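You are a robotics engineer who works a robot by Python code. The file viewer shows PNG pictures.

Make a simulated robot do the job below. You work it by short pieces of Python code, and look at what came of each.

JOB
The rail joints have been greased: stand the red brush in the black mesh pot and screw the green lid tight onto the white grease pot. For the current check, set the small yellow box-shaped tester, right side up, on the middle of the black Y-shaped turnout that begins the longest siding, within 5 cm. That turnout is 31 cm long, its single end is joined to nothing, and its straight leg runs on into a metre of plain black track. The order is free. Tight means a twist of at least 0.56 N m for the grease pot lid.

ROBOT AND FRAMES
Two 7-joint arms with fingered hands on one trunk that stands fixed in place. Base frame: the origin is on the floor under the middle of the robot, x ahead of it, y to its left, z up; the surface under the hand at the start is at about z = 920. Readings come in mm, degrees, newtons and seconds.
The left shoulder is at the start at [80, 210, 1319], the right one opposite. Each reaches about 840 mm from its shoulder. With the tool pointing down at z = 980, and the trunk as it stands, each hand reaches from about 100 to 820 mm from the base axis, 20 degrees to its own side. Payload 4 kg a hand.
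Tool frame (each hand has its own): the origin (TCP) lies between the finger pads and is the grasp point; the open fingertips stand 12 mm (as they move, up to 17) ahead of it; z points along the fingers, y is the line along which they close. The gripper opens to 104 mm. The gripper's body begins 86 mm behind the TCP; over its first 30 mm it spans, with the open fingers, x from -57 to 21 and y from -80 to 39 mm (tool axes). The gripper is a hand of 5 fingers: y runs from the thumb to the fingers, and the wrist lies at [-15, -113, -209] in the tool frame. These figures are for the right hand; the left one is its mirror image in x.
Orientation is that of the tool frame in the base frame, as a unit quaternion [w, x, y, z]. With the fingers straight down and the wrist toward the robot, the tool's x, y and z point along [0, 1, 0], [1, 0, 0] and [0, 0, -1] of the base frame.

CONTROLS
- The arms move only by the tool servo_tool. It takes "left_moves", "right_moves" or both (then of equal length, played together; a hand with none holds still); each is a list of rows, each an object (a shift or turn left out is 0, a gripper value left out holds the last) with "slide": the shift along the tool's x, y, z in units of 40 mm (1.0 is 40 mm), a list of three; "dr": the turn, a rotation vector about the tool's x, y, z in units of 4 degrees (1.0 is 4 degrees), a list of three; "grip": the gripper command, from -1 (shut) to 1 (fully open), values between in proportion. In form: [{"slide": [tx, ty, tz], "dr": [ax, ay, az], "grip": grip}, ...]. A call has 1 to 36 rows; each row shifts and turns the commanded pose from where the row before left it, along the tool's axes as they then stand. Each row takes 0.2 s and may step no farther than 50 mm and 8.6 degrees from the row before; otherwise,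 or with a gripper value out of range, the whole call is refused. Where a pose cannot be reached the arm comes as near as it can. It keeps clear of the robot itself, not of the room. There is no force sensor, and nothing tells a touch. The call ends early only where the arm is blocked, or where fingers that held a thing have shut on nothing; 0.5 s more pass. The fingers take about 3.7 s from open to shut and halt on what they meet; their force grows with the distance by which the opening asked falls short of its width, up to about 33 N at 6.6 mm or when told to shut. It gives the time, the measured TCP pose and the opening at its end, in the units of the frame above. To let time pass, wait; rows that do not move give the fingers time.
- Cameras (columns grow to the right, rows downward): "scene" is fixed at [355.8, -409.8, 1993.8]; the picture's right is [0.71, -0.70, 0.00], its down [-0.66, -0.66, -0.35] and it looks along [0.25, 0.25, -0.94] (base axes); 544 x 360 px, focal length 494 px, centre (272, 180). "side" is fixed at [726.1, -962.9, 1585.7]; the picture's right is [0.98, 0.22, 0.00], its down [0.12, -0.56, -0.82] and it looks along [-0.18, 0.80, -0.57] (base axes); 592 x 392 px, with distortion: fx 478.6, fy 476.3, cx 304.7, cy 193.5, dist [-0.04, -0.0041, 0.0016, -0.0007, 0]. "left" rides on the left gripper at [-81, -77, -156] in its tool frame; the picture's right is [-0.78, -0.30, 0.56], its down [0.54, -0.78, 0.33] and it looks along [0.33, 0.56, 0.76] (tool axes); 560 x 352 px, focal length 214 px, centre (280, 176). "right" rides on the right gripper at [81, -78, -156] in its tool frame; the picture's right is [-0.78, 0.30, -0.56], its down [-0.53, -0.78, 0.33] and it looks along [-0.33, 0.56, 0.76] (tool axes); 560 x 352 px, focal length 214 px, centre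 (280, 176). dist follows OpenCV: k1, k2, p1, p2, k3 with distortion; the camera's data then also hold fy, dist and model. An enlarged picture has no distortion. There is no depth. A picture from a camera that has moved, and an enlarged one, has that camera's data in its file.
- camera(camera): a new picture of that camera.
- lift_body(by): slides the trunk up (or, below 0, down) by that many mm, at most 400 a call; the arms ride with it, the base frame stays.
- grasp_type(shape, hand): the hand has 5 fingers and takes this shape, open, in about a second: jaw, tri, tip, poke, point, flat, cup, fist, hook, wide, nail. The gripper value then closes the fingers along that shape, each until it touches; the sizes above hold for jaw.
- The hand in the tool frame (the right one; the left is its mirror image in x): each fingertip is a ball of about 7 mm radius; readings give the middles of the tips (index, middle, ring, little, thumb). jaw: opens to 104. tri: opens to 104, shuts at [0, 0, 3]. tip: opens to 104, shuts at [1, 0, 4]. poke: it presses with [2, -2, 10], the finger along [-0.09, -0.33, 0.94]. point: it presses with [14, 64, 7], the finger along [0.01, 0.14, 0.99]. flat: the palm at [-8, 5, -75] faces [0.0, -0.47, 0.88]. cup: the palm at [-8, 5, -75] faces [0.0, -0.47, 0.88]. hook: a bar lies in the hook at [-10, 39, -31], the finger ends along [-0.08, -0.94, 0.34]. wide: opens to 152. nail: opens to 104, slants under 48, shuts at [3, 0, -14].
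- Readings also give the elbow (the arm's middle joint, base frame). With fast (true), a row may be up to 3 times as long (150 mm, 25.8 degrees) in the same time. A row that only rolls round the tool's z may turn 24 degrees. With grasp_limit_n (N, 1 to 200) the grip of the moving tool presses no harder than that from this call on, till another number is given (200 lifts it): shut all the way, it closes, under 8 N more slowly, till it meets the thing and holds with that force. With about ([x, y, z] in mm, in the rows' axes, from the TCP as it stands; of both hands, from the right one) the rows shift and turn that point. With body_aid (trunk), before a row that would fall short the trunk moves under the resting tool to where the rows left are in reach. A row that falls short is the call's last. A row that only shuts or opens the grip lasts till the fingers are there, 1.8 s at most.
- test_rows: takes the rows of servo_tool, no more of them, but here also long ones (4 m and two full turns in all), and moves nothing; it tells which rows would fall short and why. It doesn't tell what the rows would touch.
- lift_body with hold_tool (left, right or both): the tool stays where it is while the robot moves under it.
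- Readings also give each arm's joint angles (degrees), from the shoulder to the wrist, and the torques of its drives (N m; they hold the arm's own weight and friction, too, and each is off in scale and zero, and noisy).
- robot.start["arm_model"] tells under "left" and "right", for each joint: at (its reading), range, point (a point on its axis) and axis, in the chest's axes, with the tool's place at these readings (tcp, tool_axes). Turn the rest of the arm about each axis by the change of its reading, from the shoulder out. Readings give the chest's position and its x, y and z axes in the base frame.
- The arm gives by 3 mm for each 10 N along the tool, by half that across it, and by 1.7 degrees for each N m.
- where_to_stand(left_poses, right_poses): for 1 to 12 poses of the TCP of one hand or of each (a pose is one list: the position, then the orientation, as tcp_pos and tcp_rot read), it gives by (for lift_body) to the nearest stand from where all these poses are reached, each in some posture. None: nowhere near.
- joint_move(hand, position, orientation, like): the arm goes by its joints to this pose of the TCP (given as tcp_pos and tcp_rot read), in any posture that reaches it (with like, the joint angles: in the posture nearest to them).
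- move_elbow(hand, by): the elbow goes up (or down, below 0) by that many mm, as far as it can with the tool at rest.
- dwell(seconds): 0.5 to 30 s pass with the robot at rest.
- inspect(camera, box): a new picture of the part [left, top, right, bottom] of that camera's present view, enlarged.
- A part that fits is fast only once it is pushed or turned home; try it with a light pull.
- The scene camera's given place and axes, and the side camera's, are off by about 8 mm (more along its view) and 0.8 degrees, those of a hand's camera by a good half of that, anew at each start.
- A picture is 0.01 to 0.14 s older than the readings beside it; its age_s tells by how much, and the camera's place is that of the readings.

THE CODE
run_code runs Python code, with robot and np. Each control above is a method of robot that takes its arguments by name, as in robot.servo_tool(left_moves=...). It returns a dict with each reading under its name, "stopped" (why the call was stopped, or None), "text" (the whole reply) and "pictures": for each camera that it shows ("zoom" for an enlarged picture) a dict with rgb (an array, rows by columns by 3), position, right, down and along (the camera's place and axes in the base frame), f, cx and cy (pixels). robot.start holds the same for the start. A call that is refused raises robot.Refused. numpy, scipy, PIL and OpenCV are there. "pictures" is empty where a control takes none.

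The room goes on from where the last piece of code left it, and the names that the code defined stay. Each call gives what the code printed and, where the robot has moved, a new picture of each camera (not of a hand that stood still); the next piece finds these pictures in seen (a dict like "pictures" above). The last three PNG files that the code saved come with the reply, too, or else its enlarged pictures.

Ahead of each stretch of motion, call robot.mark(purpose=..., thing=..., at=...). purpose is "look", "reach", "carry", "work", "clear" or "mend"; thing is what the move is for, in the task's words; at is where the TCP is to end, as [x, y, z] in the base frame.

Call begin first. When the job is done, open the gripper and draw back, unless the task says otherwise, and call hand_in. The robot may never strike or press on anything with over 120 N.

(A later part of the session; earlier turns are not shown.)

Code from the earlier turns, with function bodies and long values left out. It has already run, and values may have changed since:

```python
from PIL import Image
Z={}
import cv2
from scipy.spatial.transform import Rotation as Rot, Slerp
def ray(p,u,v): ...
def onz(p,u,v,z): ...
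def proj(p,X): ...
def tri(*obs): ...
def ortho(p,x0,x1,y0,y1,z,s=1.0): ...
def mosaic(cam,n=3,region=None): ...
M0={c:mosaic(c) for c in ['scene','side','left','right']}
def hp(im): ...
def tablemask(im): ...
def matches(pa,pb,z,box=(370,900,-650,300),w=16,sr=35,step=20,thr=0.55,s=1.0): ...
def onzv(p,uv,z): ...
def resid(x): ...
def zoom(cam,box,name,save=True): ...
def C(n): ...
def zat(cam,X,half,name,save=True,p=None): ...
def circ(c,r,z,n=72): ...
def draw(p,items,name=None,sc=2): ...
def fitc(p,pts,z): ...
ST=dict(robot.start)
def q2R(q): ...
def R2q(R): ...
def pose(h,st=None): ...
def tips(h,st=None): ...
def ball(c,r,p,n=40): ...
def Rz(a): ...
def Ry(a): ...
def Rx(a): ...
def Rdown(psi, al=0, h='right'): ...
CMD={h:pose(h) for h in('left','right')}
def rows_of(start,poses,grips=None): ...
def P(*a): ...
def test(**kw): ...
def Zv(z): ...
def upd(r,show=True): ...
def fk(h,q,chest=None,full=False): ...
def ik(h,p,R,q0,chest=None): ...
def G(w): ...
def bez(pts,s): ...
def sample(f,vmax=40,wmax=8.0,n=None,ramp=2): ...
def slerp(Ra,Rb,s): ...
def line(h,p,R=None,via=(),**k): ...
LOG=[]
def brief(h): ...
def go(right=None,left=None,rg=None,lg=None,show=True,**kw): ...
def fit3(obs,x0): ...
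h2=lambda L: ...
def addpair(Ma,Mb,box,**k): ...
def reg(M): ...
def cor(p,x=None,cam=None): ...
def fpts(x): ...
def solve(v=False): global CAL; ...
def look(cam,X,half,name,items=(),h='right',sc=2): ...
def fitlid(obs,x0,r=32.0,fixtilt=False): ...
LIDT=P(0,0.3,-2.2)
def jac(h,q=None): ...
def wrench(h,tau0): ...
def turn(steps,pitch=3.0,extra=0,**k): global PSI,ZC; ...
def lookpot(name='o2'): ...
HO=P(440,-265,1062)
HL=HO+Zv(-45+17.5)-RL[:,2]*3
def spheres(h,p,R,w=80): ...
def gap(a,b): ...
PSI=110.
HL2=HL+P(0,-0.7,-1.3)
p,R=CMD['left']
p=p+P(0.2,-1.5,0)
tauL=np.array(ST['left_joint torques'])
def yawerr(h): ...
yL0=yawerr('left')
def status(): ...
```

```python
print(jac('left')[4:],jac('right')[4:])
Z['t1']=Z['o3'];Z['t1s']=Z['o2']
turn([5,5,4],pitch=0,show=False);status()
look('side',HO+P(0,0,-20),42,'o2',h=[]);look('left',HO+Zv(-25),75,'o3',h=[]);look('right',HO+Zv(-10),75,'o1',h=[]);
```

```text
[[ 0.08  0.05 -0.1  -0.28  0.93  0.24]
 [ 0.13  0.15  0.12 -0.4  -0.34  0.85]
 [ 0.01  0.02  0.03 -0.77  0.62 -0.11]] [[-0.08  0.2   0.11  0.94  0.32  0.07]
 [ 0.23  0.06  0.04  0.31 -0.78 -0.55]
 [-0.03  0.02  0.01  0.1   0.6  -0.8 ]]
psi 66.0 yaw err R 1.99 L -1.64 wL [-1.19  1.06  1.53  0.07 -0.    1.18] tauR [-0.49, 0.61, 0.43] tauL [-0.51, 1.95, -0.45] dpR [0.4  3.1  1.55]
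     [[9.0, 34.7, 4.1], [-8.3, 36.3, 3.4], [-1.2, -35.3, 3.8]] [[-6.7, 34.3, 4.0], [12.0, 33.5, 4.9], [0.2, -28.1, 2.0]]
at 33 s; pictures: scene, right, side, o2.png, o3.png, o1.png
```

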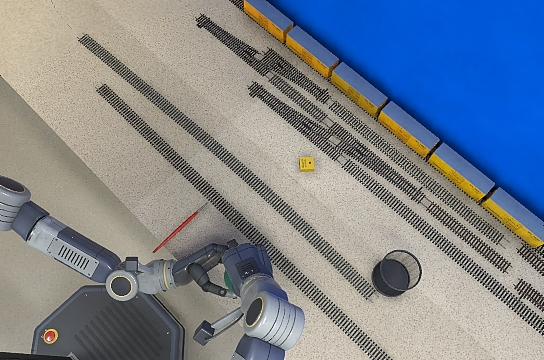

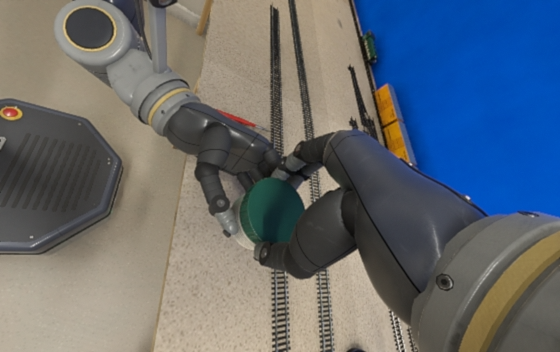

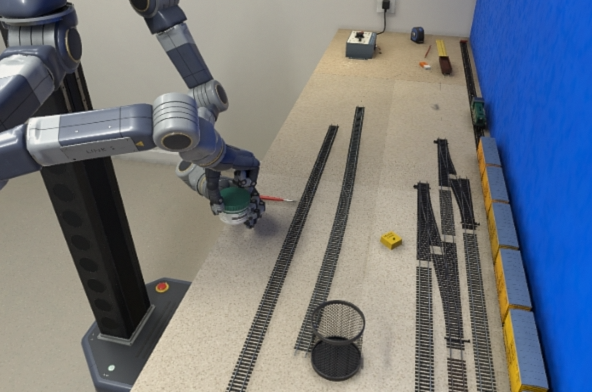

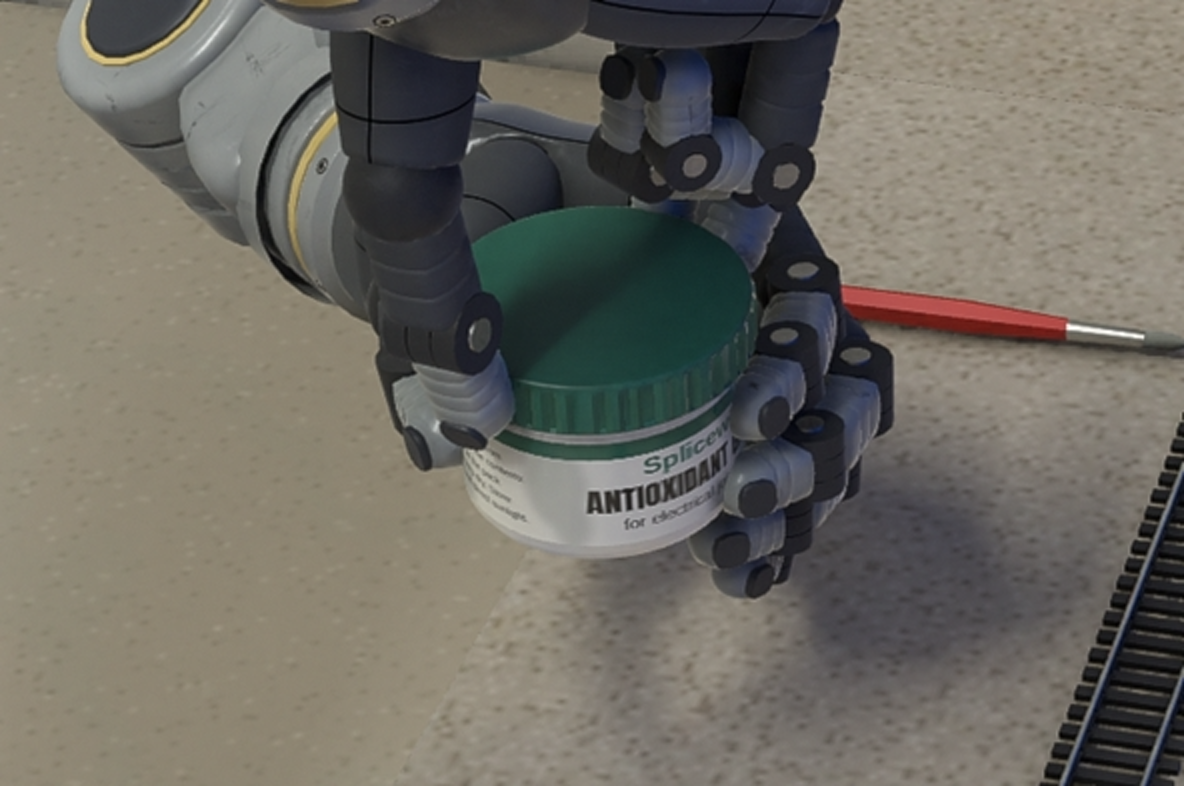

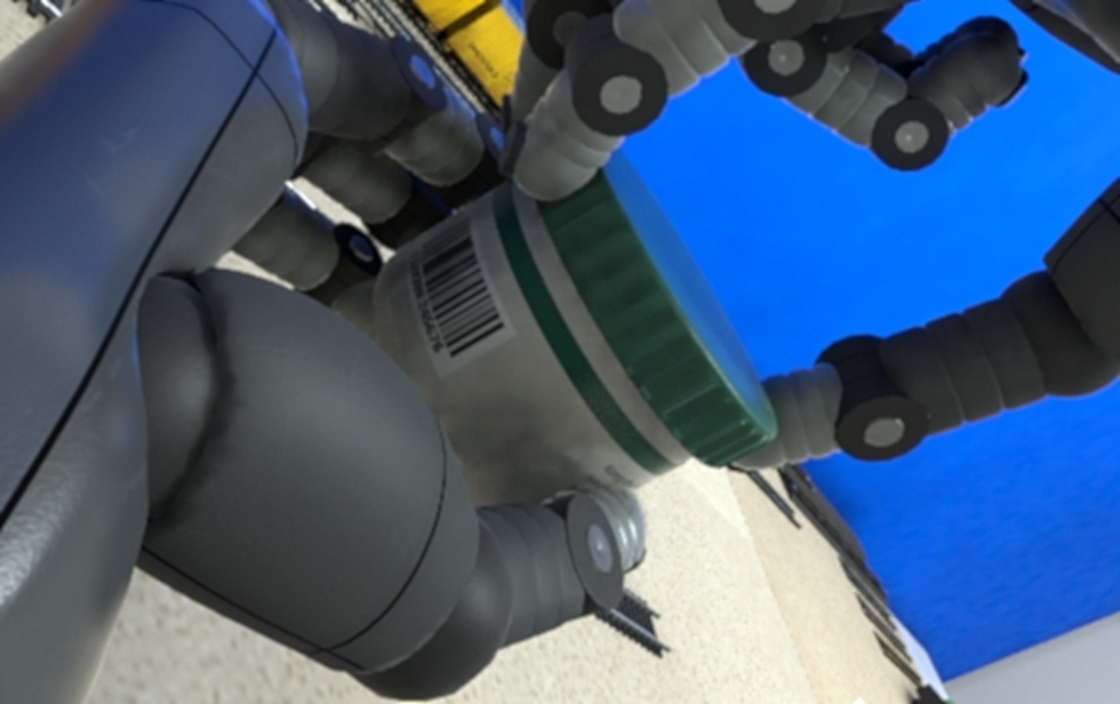

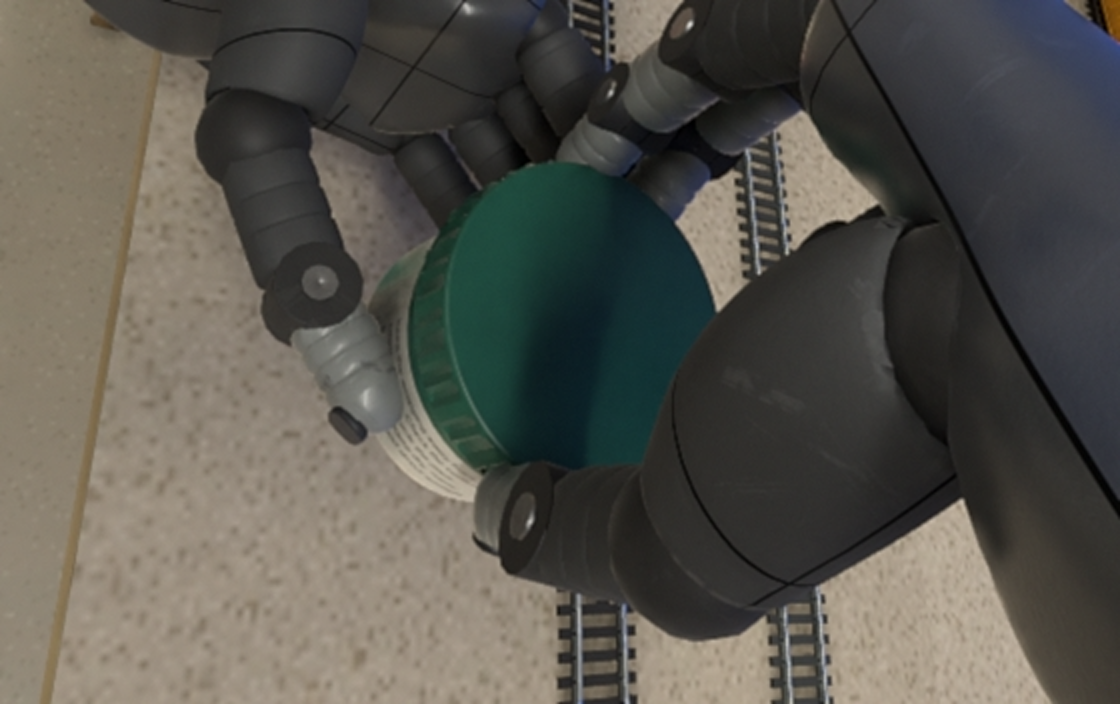

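```python
brief('right');brief('left')
for c,s in LOG[-3:]:
    for h in('right','left'):
        p,R=pose(h,s);e=np.degrees(Rot.from_matrix(R@c[h][1].T).as_rotvec());d=p-c[h][0]
        J=jac(h,s[h+'_joint angles'])
        print(h,'M from give',-e/1.7,'dp',d,'-> j5-7',(J[:,3:]@(-e/1.7))[4:],'read',s[h+'_joint torques'])
print(tips('right')[[0,1,4]],tips('left')[[0,1,4]])
X=(tips('right')[1]+tips('left')[0])/2
look('left',X,30,'o3',h=[]);look('right',X,30,'o1',h=[]);look('side',HO+Zv(-20),33,'o2',h=[]);
```

```text
right t 32.7 p [ 440.4 -261.9 1063.3] dp [0.4  3.1  1.55] drot [ 0.34 -0.07  1.99] w 46.6 
   q [75.3, 75.7, -86.7, 96.8, 104.5, -69.9, -51.5] tau [2.72, 10.89, 6.85, -1.21, -0.49, 0.61, 0.43] elbow [135.0, -497.0, 1243.8] chest 1318.1 
   tips [[9.0, 34.7, 4.1], [-8.3, 36.3, 3.4], [-25.1, -3.1, -66.0], [-36.2, -6.2, -70.9], [-1.2, -35.3, 3.8]]
left t 32.7 p [ 436.8 -264.9 1032.7] dp [-2.63 -0.57 -0.08] drot [ 0.15  0.02 -1.76] w 43.7 
   q [-15.0, 25.1, -66.5, 64.6, 84.9, 39.2, 35.6] tau [2.07, 11.06, 2.21, 6.5, -0.51, 1.95, -0.45] elbow [199.0, 199.4, 1043.7] chest 1318.1 
   tips [[-6.7, 34.3, 4.0], [12.0, 33.5, 4.9], [27.5, 26.0, -0.7], [43.6, 28.3, -12.3], [0.2, -28.1, 2.0]]
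right M from give [ 0.01 -0.07 -0.02] dp [-0.9  0.5  0.9] -> j5-7 [-0.01  0.07 -0.02] read [0.39, 12.02, 5.82, 1.98, 0.79, -0.54, 0.01]
left M from give [-0.03  0.13  0.07] dp [-1.63  2.83  0.52] -> j5-7 [0.15 0.03 0.09] read [1.07, 10.75, 1.21, 6.22, -0.57, 0.78, -0.32]
right M from give [-0.2   0.08 -0.49] dp [-1.2   1.9  -0.15] -> j5-7 [-0.19  0.14  0.42] read [1.06, 10.12, 6.67, 0.69, 0.3, 0.55, 0.3]
left M from give [-0.1   0.1   0.68] dp [-1.83  2.23  0.32] -> j5-7 [0.28 0.59 0.06] read [0.51, 11.39, 1.44, 7.37, -0.73, 1.46, -0.4]
right M from give [-0.2   0.04 -1.17] dp [0.4  3.1  1.55] -> j5-7 [-0.27  0.45  0.91] read [2.72, 10.89, 6.85, -1.21, -0.49, 0.61, 0.43]
left M from give [-0.09 -0.01  1.04] dp [-2.63 -0.57 -0.08] -> j5-7 [ 0.25  0.92 -0.06] read [2.07, 11.06, 2.21, 6.5, -0.51, 1.95, -0.45]
[[ 445.07 -226.33 1059.41]
 [ 461.7  -231.34 1060.1 ]
 [ 428.29 -295.05 1059.29]] [[ 470.88 -260.01 1039.89]
 [ 470.9  -263.55 1021.49]
 [ 409.91 -273.29 1032.77]]
at 33 s; pictures: o3.png, o1.png, o2.png
```

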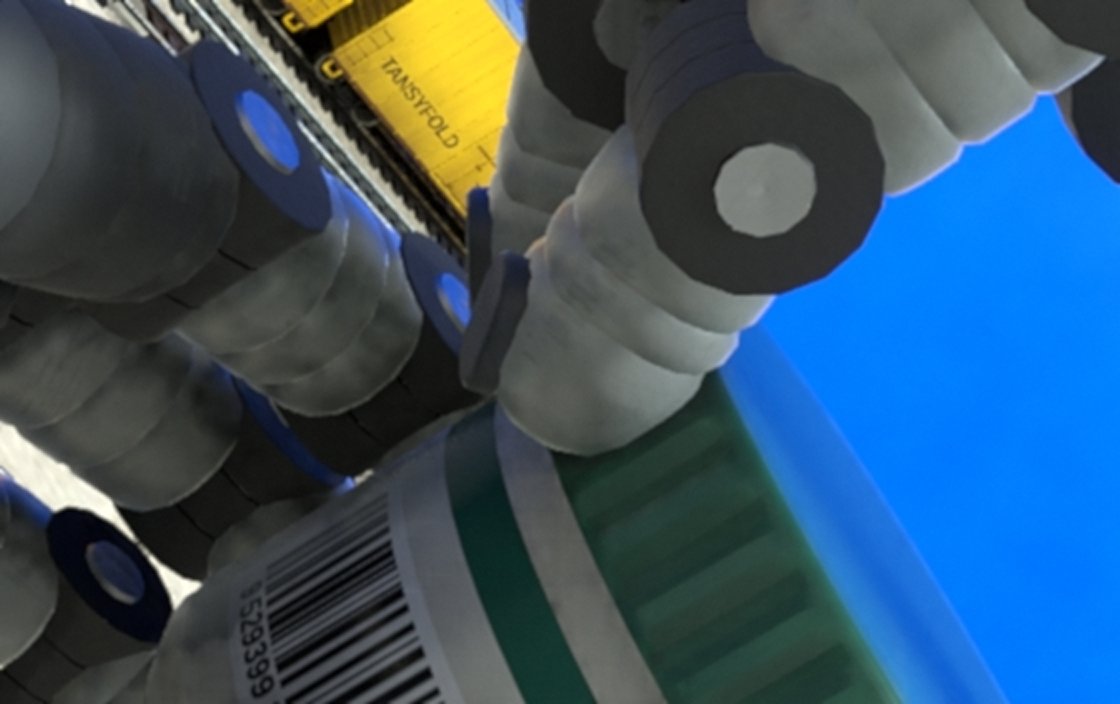

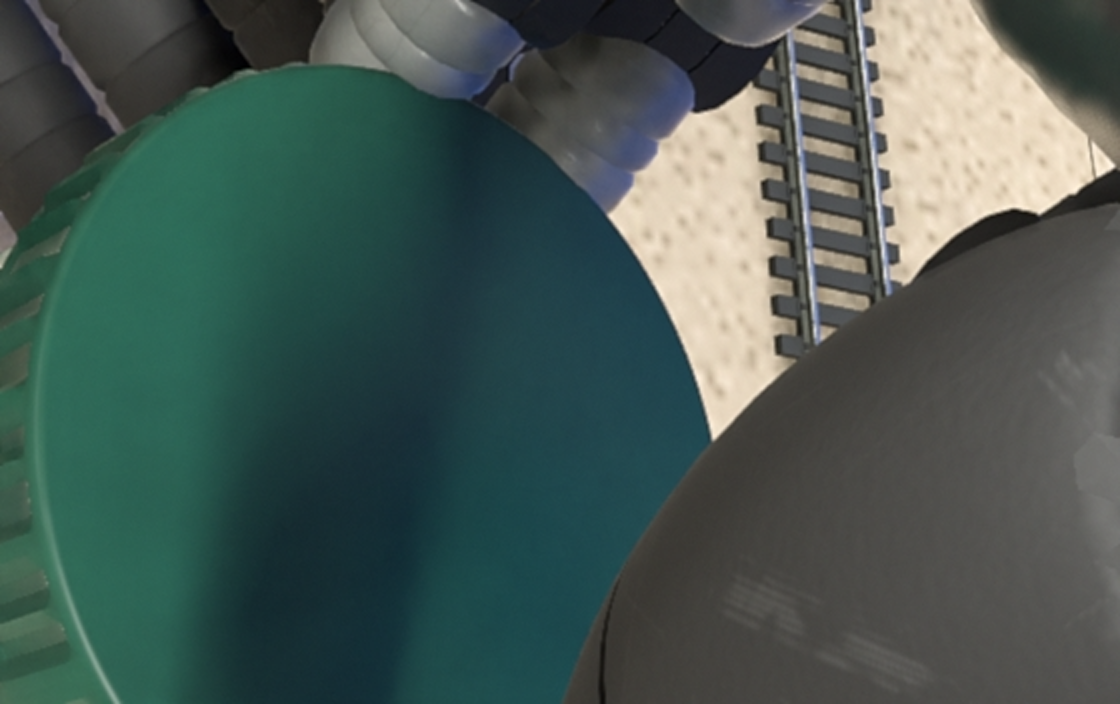

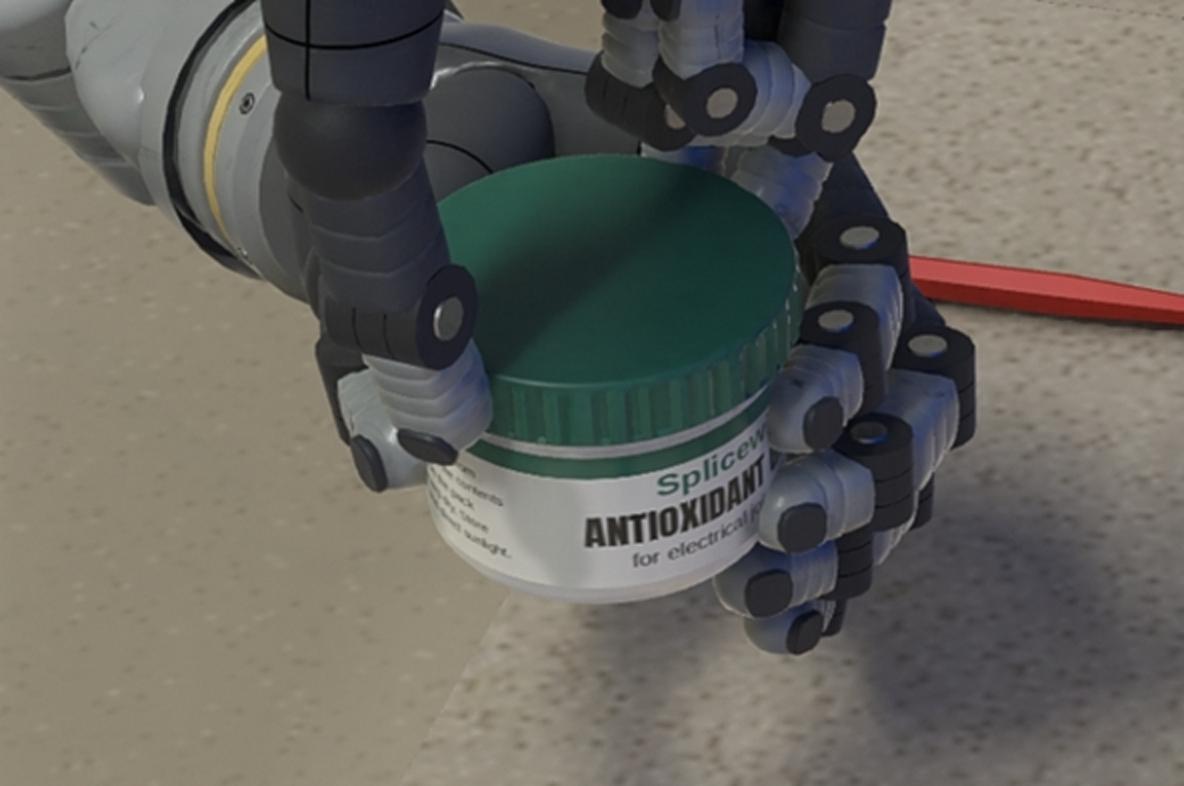

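```python
LREST=P(480,200,1170)
robot.mark(purpose='clear',thing='white grease pot',at=LREST.tolist())
go(left=[CMD['left']],lg=G(80));brief('right')
pp,RR=pose('right');lc=pp+RR@LIDT
it=[(circ(lc,32.1,lc[2]),(255,0,255)),(circ(lc,29.3,lc[2]-20),(255,255,0))]
look('side',HO+Zv(-20),36,'o2',it,h=[]);look('right',HO+Zv(-10),60,'o1',it,h=[]);look('left',HO+Zv(-20),55,'o3',it,h=[]);
```

```text
left t 34.2 p [ 438.7 -261.8 1032.5] dp [-0.73  2.53 -0.28] drot [ 0.14 -0.08  0.1 ] w 80.3 
   q [-16.0, 24.7, -65.5, 64.5, 85.9, 41.0, 34.0] tau [0.06, 10.29, 0.75, 6.19, -0.64, 0.53, -0.43] elbow [200.0, 196.9, 1038.5] chest 1318.1 
   tips [[-5.6, 46.8, 3.7], [10.7, 46.5, 4.4], [27.1, 47.3, -0.1], [42.0, 47.3, -13.8], [-0.2, -48.2, 2.8]]
right t 34.2 p [ 440.  -264.6 1062.3] dp [0.   0.4  0.55] drot [ 0.    0.   -0.01] w 46.8 
   q [75.7, 75.9, -87.0, 97.4, 103.4, -69.0, -49.4] tau [0.16, 10.37, 6.65, 1.95, 0.53, 0.25, -0.03] elbow [132.3, -493.4, 1242.4] chest 1318.1 
   tips [[8.4, 35.2, 3.4], [-8.3, 34.9, 4.2], [-25.1, -3.1, -66.0], [-36.2, -6.2, -70.9], [0.4, -35.7, 3.1]]
at 34 s; pictures: scene, left, side, o2.png, o1.png, o3.png
```

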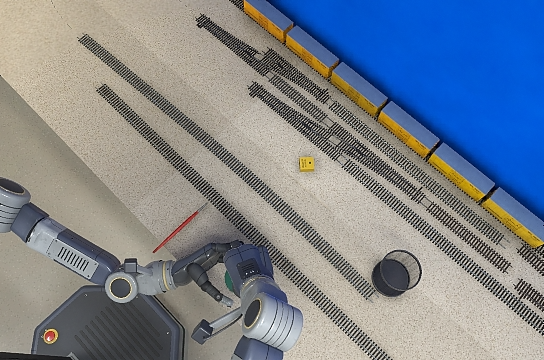

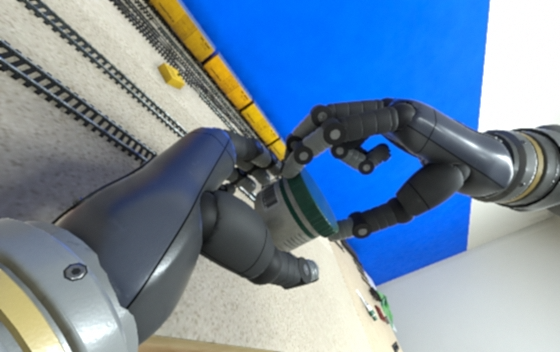

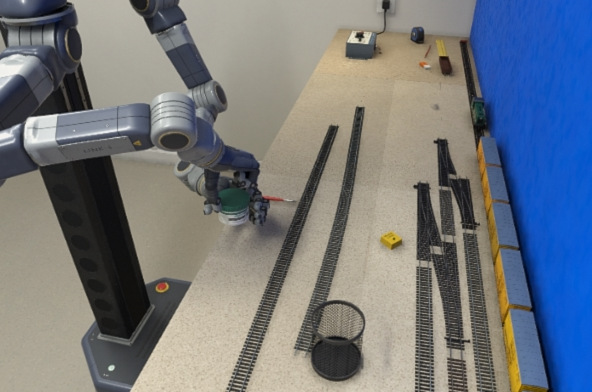

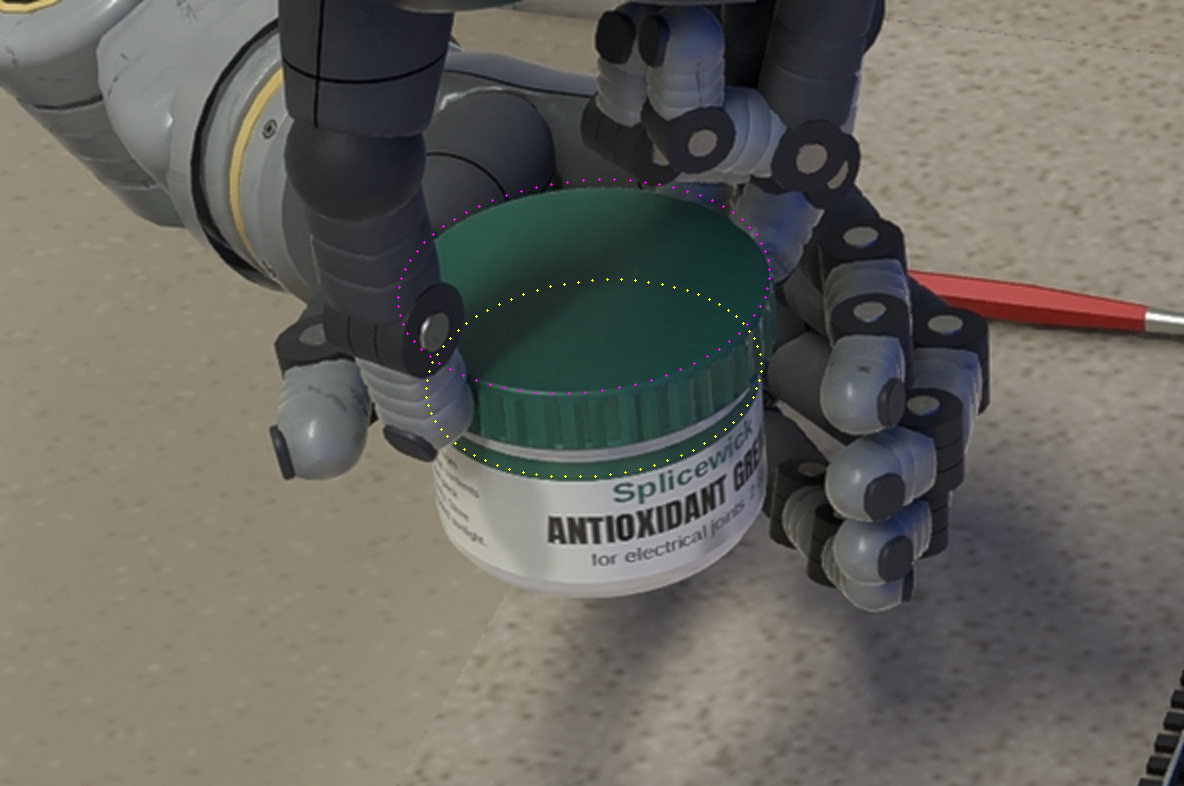

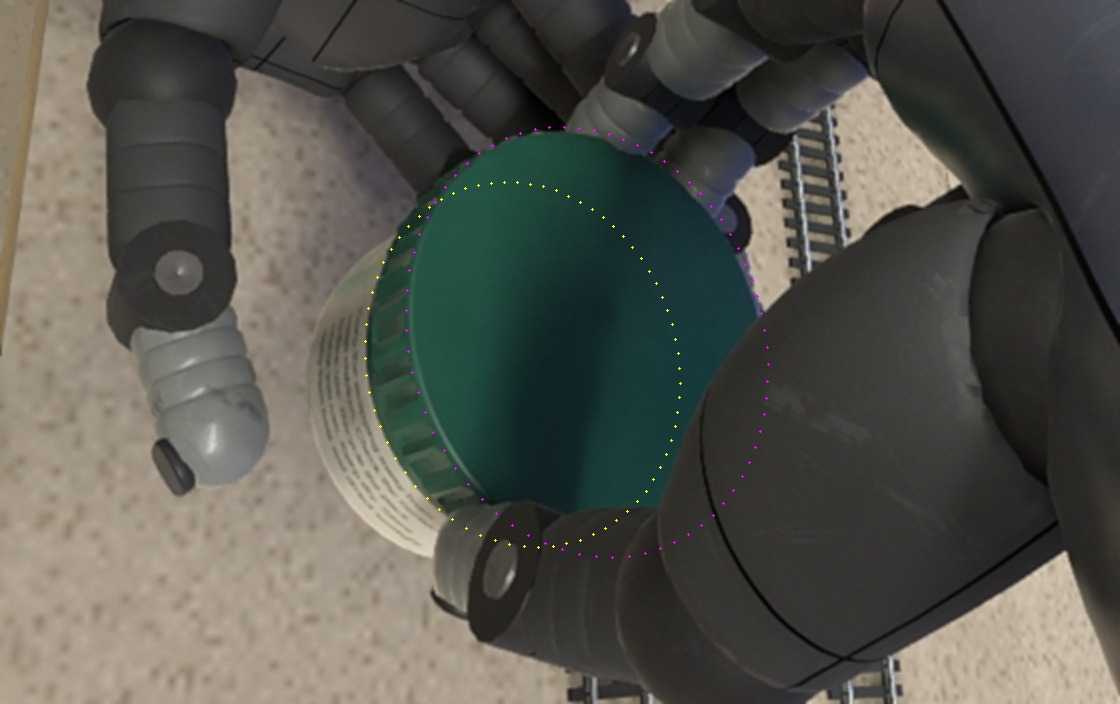

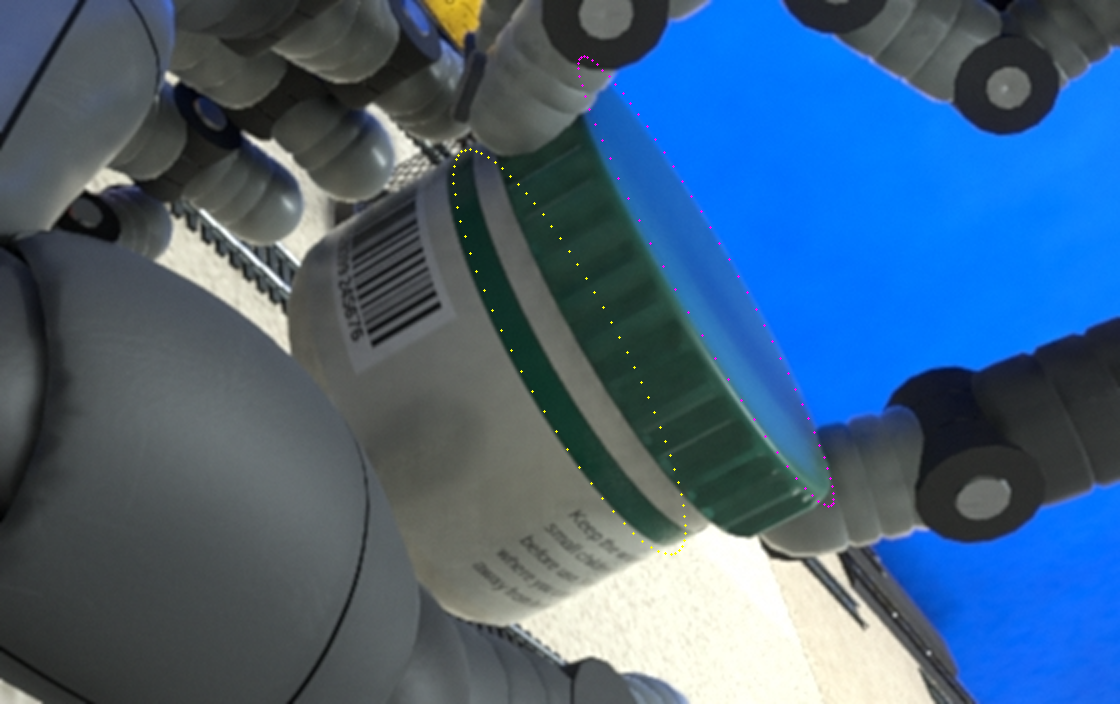

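```python
sL=LOG[-2][1];w=1/np.array([.3,.6,.4,.4,.08,.08,.05])
A=[];b=[]
for h,sg in(('right',1),('left',-1)):
    d=np.array(sL[h+'_joint torques'])-np.array(ST[h+'_joint torques']);J=jac(h)
    x=np.linalg.lstsq(J*w[:,None],d*w,rcond=None)[0];print(h,d,x,J@x-d)
    A.append(sg*J*w[:,None]);b.append(d*w)
A=np.vstack(A);b=np.concatenate(b);x=np.linalg.lstsq(A,b,rcond=None)[0];print(x,np.sqrt(np.diag(np.linalg.inv(A.T@A))),A@x-b)
```

```text
right [ 2.56  0.52  0.2  -3.16 -1.02  0.36  0.46] [ 3.17 -6.3  -2.23  0.66  0.33 -0.48] [ 0.    0.2  -0.08  0.    0.    0.   -0.  ]
left [ 2.01  0.77  1.46  0.31  0.13  1.42 -0.02] [-0.34  3.79  2.34  0.14  0.07  0.77] [-0.04 -0.16  0.2   0.   -0.01 -0.    0.  ]
[ 1.41 -4.54 -1.25  0.07  0.06 -0.79] [0.4  0.62 0.55 0.09 0.1  0.08] [-0.73  0.73 -0.05  1.69 -1.13 -0.84  1.12 -0.87 -1.4  -0.35 -0.44 -0.04 -0.19  0.98]
at 34 s; pictures: none, as the robot has not moved
```

```python
POT=P(446,-290,0)
pl,Rl=CMD['left'];RLR=Rdown(40,-75,'left')
def sm(s,a,b):
    t=np.clip((s-a)/(b-a),0,1);return t*t*(3-2*t)
back=P(-0.26,0.966,0)
lp=sample(lambda s:(bez([pl,pl+back*200,LREST],s),slerp(Rl,RLR,sm(s,.15,1))),vmax=45)
p0,R0=CMD['right'];tgt=POT+Zv(971)
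n=len(lp)
rp=[CMD['right']]*2+sample(lambda s:(bez([p0,POT+Zv(1050),tgt],s),Rdown(66-42*s)),n=n-5)+[(POT+Zv(z),Rdown(24)) for z in(968,965.5,963.5)]
print(n,[round(gap(spheres('right',*a,64),spheres('left',*b,80))) for a,b in zip(rp,lp)])
print('left lowest',[round((spheres('left',*b)[0][:,2]-spheres('left',*b)[1]).min()) for b in lp])
robot.mark(purpose='carry',thing='white grease pot',at=(POT+Zv(964)).tolist())
go(right=rp,left=lp)
lookpot();
```

```text
14 [6, 13, 45, 88, 132, 168, 206, 242, 265, 290, 321, 359, 385, 398]
left lowest [934, 935, 940, 953, 972, 995, 1019, 1039, 1056, 1072, 1090, 1108, 1119, 1125]
right t 38.5 p [ 446.6 -291.3  964.6] dp [ 0.6 -1.3  1.1] drot [-0.09 -0.35  0.08] w 46.7 
   q [85.8, 66.5, -104.9, 105.1, 62.9, -45.5, 0.0] tau [0.31, 8.9, 4.73, 3.21, -0.1, 0.1, -0.03] elbow [81.2, -485.9, 1201.5] chest 1316.0 
   tips [[9.1, 33.8, 4.0], [-8.7, 34.0, 3.8], [-25.1, -3.1, -66.0], [-36.2, -6.2, -70.9], [4.5, -35.8, 3.0]]
left t 38.5 p [ 481.1  203.6 1169.3] dp [ 1.1  3.6 -0.7] drot [-0.55 -0.11 -0.35] w 79.4 
   q [-30.5, -5.0, 52.4, 128.3, 43.3, -55.5, 50.0] tau [0.14, 4.52, -0.34, 6.09, 0.59, 0.93, -0.42] elbow [39.8, 216.5, 1019.2] chest 1316.0 
   tips [[-5.6, 46.8, 3.7], [10.7, 46.5, 4.4], [27.1, 47.3, -0.1], [42.0, 47.3, -13.8], [-0.2, -48.2, 2.8]]
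at 39 s; pictures: scene, right, left, side, o2.png
```

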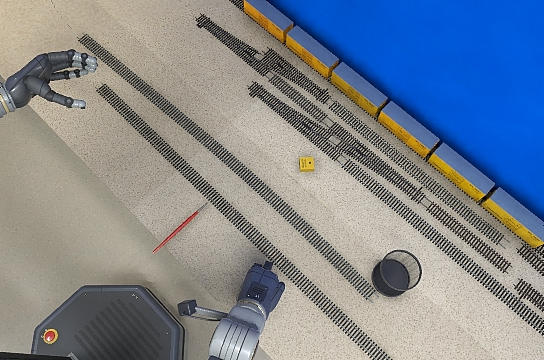

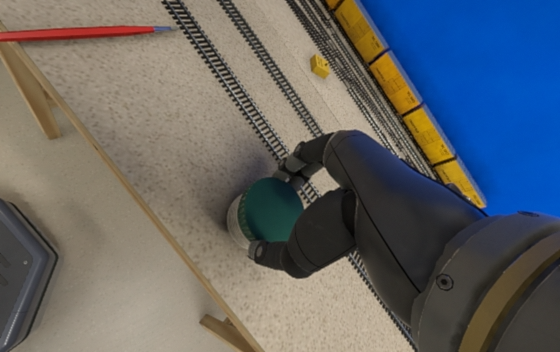

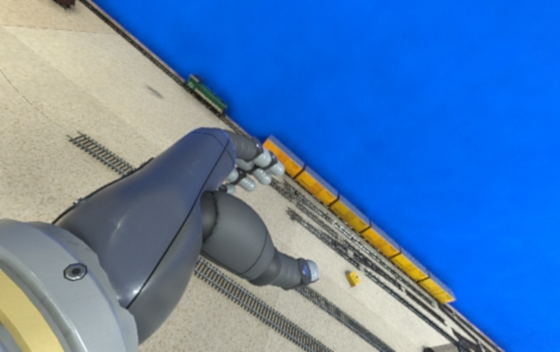

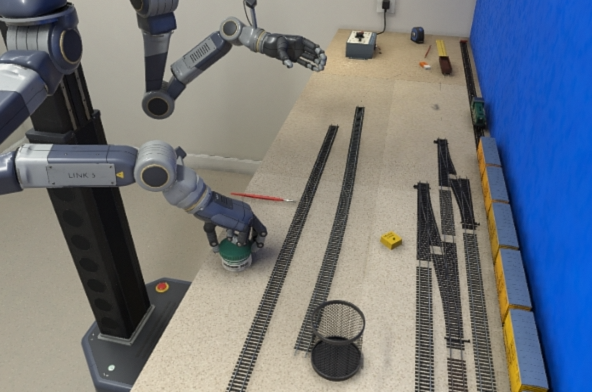

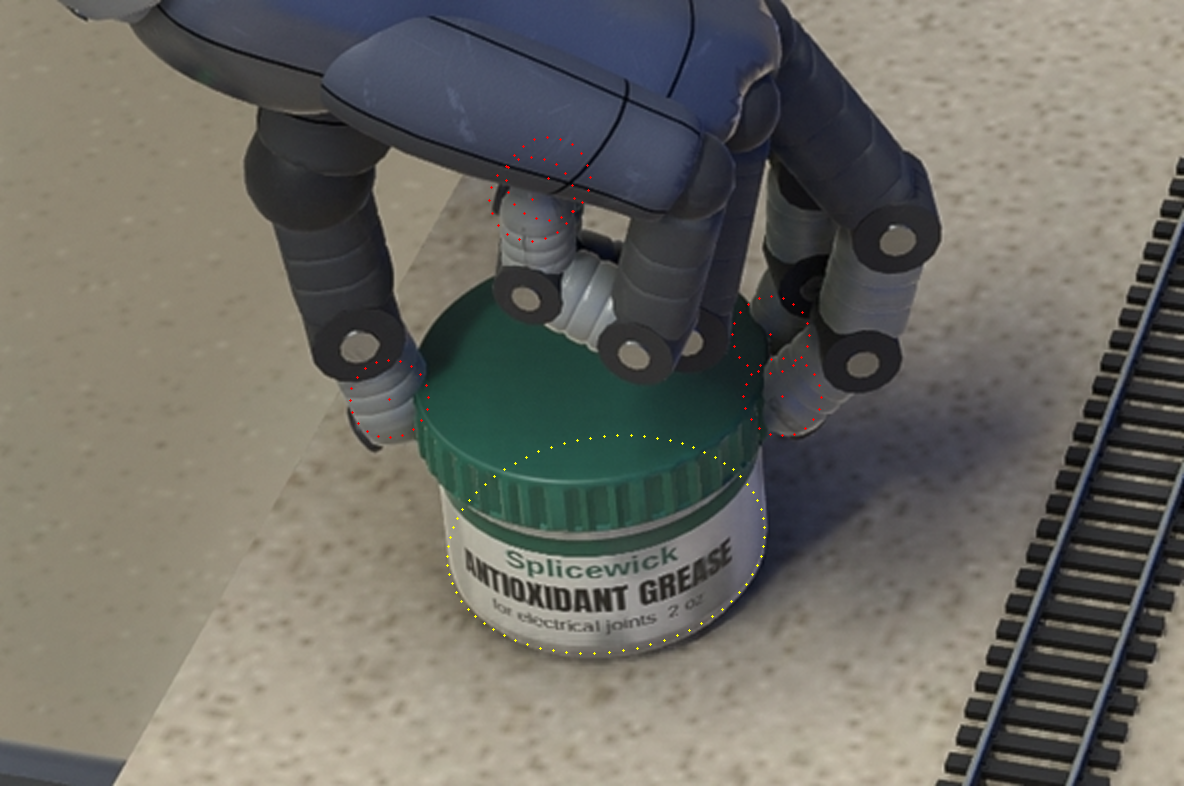

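```python
cs=np.array([tri((C('s5'),*a),(C('d5'),*b))[0] for a,b in [((231,108),(325,113)),((334,104),(411,179)),((343,194),(325,222)),((238,198),(238,156))]])
print(cs,cs.mean(0),np.degrees(np.arctan2(*(cs[0]-cs[3]+cs[1]-cs[2])[[1,0]])),np.linalg.norm(cs[0]-cs[3]))
TST=P(*cs.mean(0)[:2],0)
im=ortho(cor(M0['scene']),760,880,-240,120,924,4).copy()
for y in range(-240,121,20):
    cv2.line(im,((120-y)*4,465),((120-y)*4,480),(255,0,0),1);cv2.putText(im,str(y),((120-y)*4-12,460),0,.4,(255,0,0))
for x in range(760,881,20):
    cv2.line(im,(0,(880-x)*4),(15,(880-x)*4),(255,0,0),1);cv2.putText(im,str(x),(16,(880-x)*4+4),0,.4,(255,0,0))
Image.fromarray(im).save('o1.png')
RT=Rdown(47,40)
print(robot.where_to_stand(right_poses=[[*(TST+Zv(932)),*R2q(RT)],[810,-60,938,*R2q(RT)],[810,-60,970,*R2q(RT)]])['text'])
zoom('left',[270,150,490,352],'o2');
```

```text
[[ 742.97 -138.8   934.99]
 [ 766.62 -160.89  935.01]
 [ 746.01 -183.77  935.84]
 [ 722.23 -161.35  934.99]] [ 744.46 -161.2   935.21] 47.68681173696102 30.642174872081128
by: None
at 39 s; pictures: scene, side, o1.png, o2.png
```

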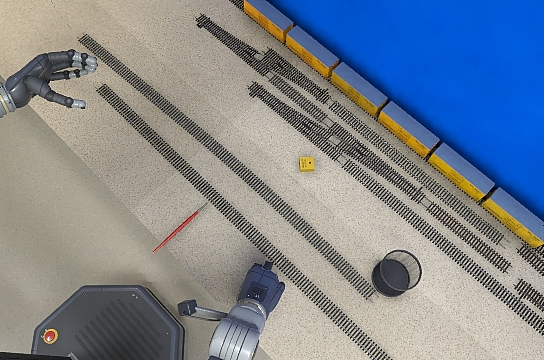

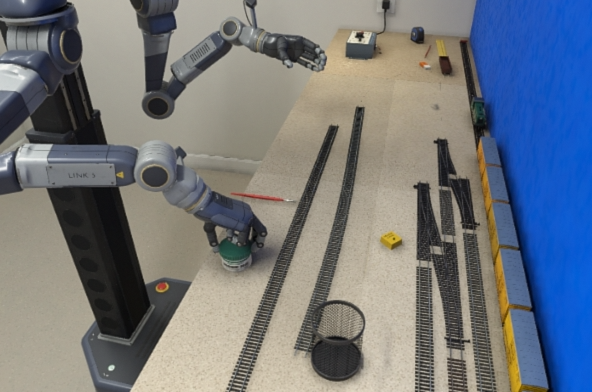

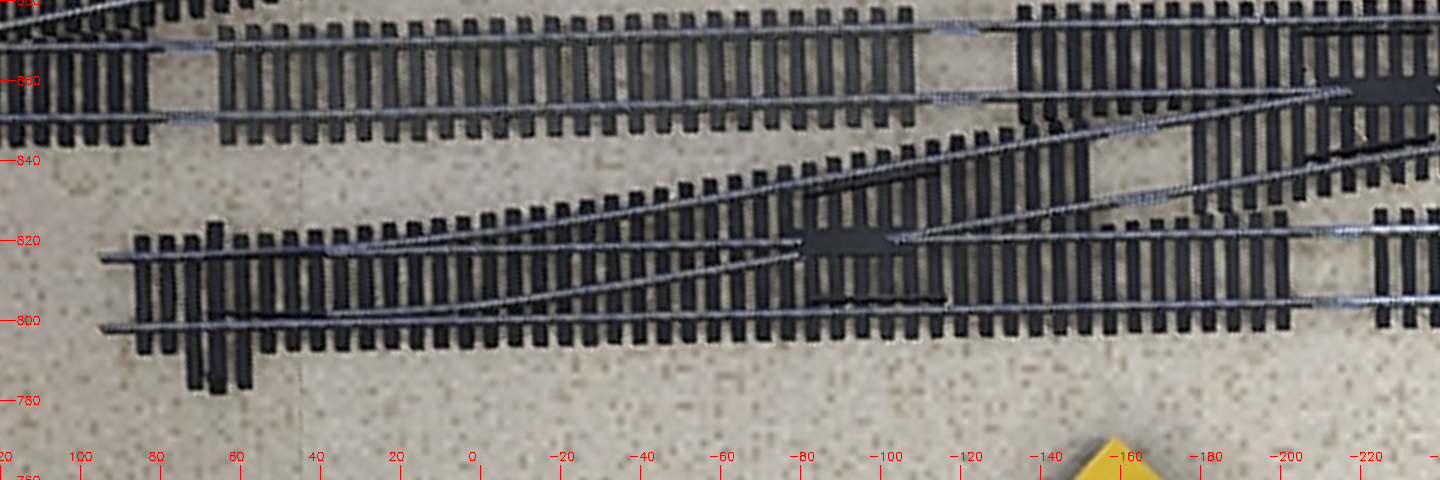

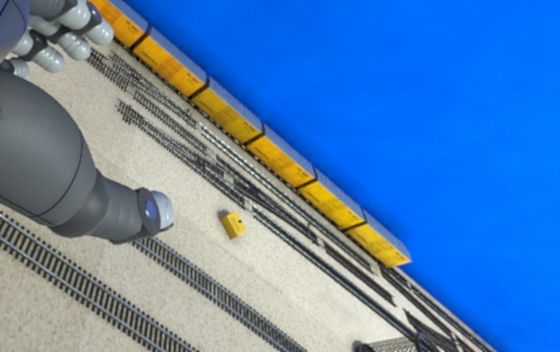

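```python
TO=P(815,-60,0)
for psi,al in [(47.7,45),(47.7,50),(47.7,55),(60,45),(60,50),(-42.3,-35),(-42.3,-40),(-42.3,-45),(-42.3,-50)]:
    R=Rdown(psi,al);wv=TO+Zv(936)+R@P(-15,-113,-209)
    print(psi,al,wv,np.linalg.norm(wv[:2]-P(80,-210)).round(),'cam',(R@P(86,-86,-167)),robot.where_to_stand(right_poses=[[*(TST+Zv(932)),*R2q(R)],[*(TO+Zv(936)),*R2q(R)],[*(TO+Zv(960)),*R2q(R)]])['text'])
```

```text
47.7 45 [ 637.49  -51.26 1094.39] 580.0 cam [-190.2    56.79   57.28] by: None
47.7 50 [ 627.66  -42.32 1081.83] 573.0 cam [-193.39   59.69   41.47] by: None
47.7 55 [ 618.69  -34.15 1068.16] 567.0 cam [-195.54   61.66   25.34] by: -200.0
60 45 [ 639.7   -89.27 1094.39] 573.0 cam [-197.93   14.97   57.28] by: None
60 50 [ 628.2   -82.63 1081.83] 563.0 cam [-201.66   17.13   41.47] by: -200.0
-42.3 -35 [ 642.47  -81.7  1098.6 ] 577.0 cam [-80.66  39.14 186.13] by: None
-42.3 -40 [ 633.27  -91.81 1086.46] 566.0 cam [-91.52  27.21 183.21] by: -200.0
-42.3 -45 [ 624.82 -101.1  1073.18] 556.0 cam [-102.16   15.52  178.9 ] by: -200.0
-42.3 -50 [ 617.18 -109.5  1058.85] 547.0 cam [-112.5     4.15  173.23] by: -200.0
at 39 s; pictures: scene, side
```

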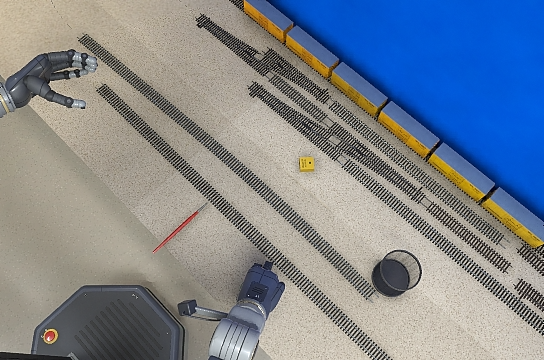

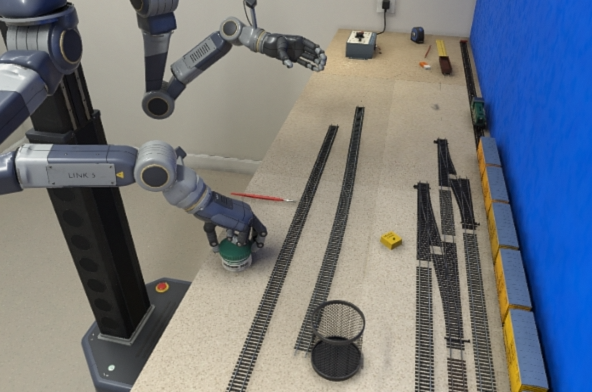

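```python
def Rtest(psi): return Rz(psi)@Ry(-4)@Rdown(0,46)
for psi in(47.7,55,60):
    wv=TO+Zv(936)+Rtest(psi)@P(-15,-113,-209);print(psi,wv,np.linalg.norm(wv[:2]-P(80,-210)).round(),Rtest(psi)@P(86,-86,-167))
print(robot.where_to_stand(right_poses=[[*(TST+Zv(932)),*R2q(Rtest(47.7))],[*(TO+Zv(936)),*R2q(Rtest(57))],[*(TO+Zv(955)),*R2q(Rtest(57))]])['text'])
robot.mark(purpose='clear',thing='green lid',at=(POT+Zv(1000)).tolist())
go(right=[CMD['right']],rg=G(82),show=False)
robot.mark(purpose='reach',thing='yellow tester',at=(TST+Zv(932)).tolist())
p0,R0=CMD['right'];R1=Rtest(47.7);tgt=TST+Zv(970)
ps=sample(lambda s:(bez([p0,p0+Zv(90),tgt+P(-100,-40,70),tgt],s),slerp(R0,R1,sm(s,.1,1))),vmax=42)
print(np.array([p for p,R in ps]))
go(right=ps)
lookpot();
```

```text
47.7 [ 628.32  -57.25 1083.71] 569.0 [-193.32   54.81   48.01]
55 [ 629.49  -81.   1083.71] 564.0 [-198.71   29.8    48.01]
60 [ 632.02  -97.08 1083.71] 563.0 [-200.56   12.37   48.01]
by: -200.0
[[ 447.68 -289.25  977.13]
 [ 461.12 -283.26 1000.05]
 [ 494.51 -268.44 1018.8 ]
 [ 529.96 -252.79 1025.7 ]
 [ 564.9  -237.46 1026.56]
 [ 601.18 -221.66 1023.18]
 [ 638.57 -205.52 1015.82]
 [ 675.25 -189.86 1004.76]
 [ 710.81 -174.94  989.75]
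 [ 733.53 -165.61  977.19]
 [ 744.46 -161.2   970.  ]]
right t 43.3 p [ 744.2 -161.   971.2] dp [-0.26  0.2   1.2 ] drot [ 0.11  0.28 -0.31] w 83.2 
   q [23.1, 66.5, -93.7, 53.8, 16.6, -29.6, 11.1] tau [0.27, 15.38, 5.14, 3.28, -0.34, 0.18, -0.02] elbow [324.9, -336.2, 1199.0] chest 1318.8 
   tips [[8.8, 48.0, 4.2], [-9.9, 47.9, 3.8], [-24.6, -7.0, -55.7], [-35.8, -8.3, -61.8], [0.8, -49.4, 3.3]]
at 43 s; pictures: scene, right, side, o2.png
```

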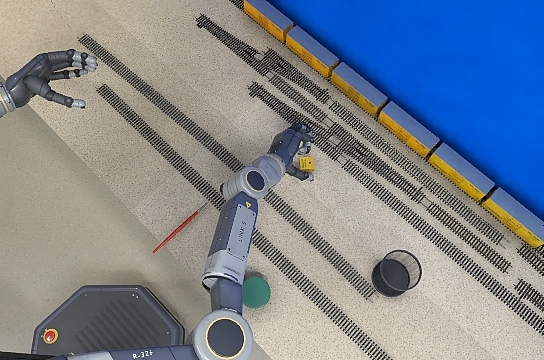

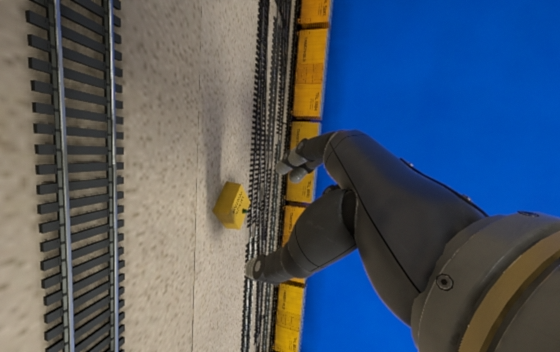

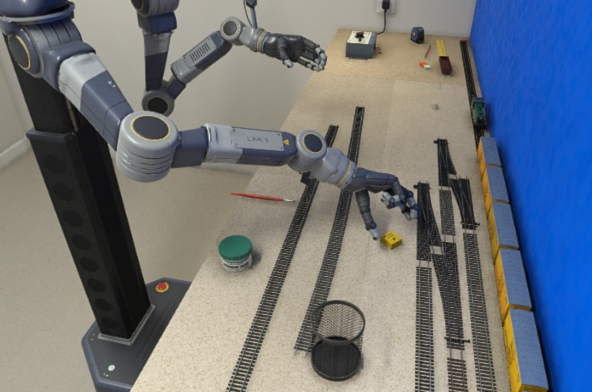

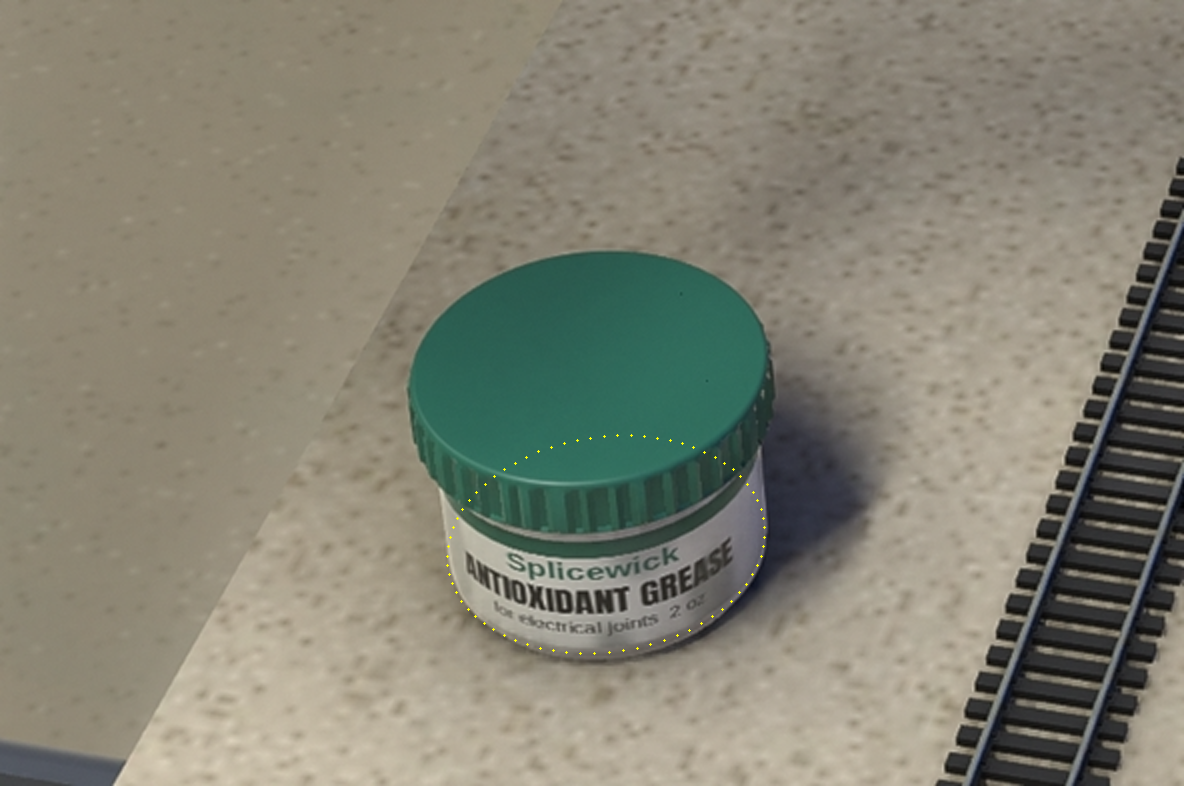

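```python
upd(robot.grasp_type(shape='tip',hand='right'),False)
r=upd(robot.lift_body(by=-185,hold_tool='both'))
brief('right')
it=[(cs,(0,255,255))]
look('side',TST+Zv(950),36,'o2',it);look('right',TST+Zv(945),70,'o3',it);
```

```text
clock: 47.5
left_tcp_pos: [482.3, 203.7, 1171.9]
left_tcp_rot: [0.552, 0.335, 0.717, -0.262]
left_width: 79.4
left_shape: jaw
left_fingertips: [[-5.6, 46.8, 3.7], [10.7, 46.5, 4.4], [27.1, 47.3, -0.1], [42.0, 47.3, -13.8], [-0.2, -48.2, 2.8]]
left_joint angles: [-10.7, 54.4, 35.9, 131.5, 16.4, -111.8, 53.5]
left_joint torques: [-0.6, 10.41, -2.05, 0.69, 0.82, 1.19, -0.45]
left_elbow: [306.9, 154.3, 947.1]
right_tcp_pos: [744.5, -162.4, 970.8]
right_tcp_rot: [0.374, 0.346, 0.853, -0.111]
right_width: 95.3
right_shape: tip
right_fingertips: [[0.1, 55.6, 2.2], [-7.3, -4.0, -46.9], [-24.6, -7.0, -55.7], [-35.8, -8.3, -61.8], [-0.1, -58.0, 1.3]]
right_joint angles: [27.6, 88.0, -89.7, 67.4, 44.3, -44.3, -3.0]
right_joint torques: [0.36, 14.57, 6.12, 0.18, -0.57, 0.38, -0.01]
right_elbow: [339.4, -366.0, 1122.1]
trunk travel left (down, up): [-509.0, 331.0]
chest position: [4.3, -1.0, 1133.0]
chest axes: [[1.0, 0.0, -0.0031], [0.0, 1.0, 0.0002], [0.0031, -0.0002, 1.0]]
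right t 47.5 p [ 744.5 -162.4  970.8] dp [ 0.04 -1.2   0.8 ] drot [ 0.12  0.16 -0.16] w 95.3 
   q [27.6, 88.0, -89.7, 67.4, 44.3, -44.3, -3.0] tau [0.36, 14.57, 6.12, 0.18, -0.57, 0.38, -0.01] elbow [339.4, -366.0, 1122.1] chest 1133.0 
   tips [[0.1, 55.6, 2.2], [-7.3, -4.0, -46.9], [-24.6, -7.0, -55.7], [-35.8, -8.3, -61.8], [-0.1, -58.0, 1.3]]
at 50 s; pictures: scene, right, side, o2.png, o3.png
```

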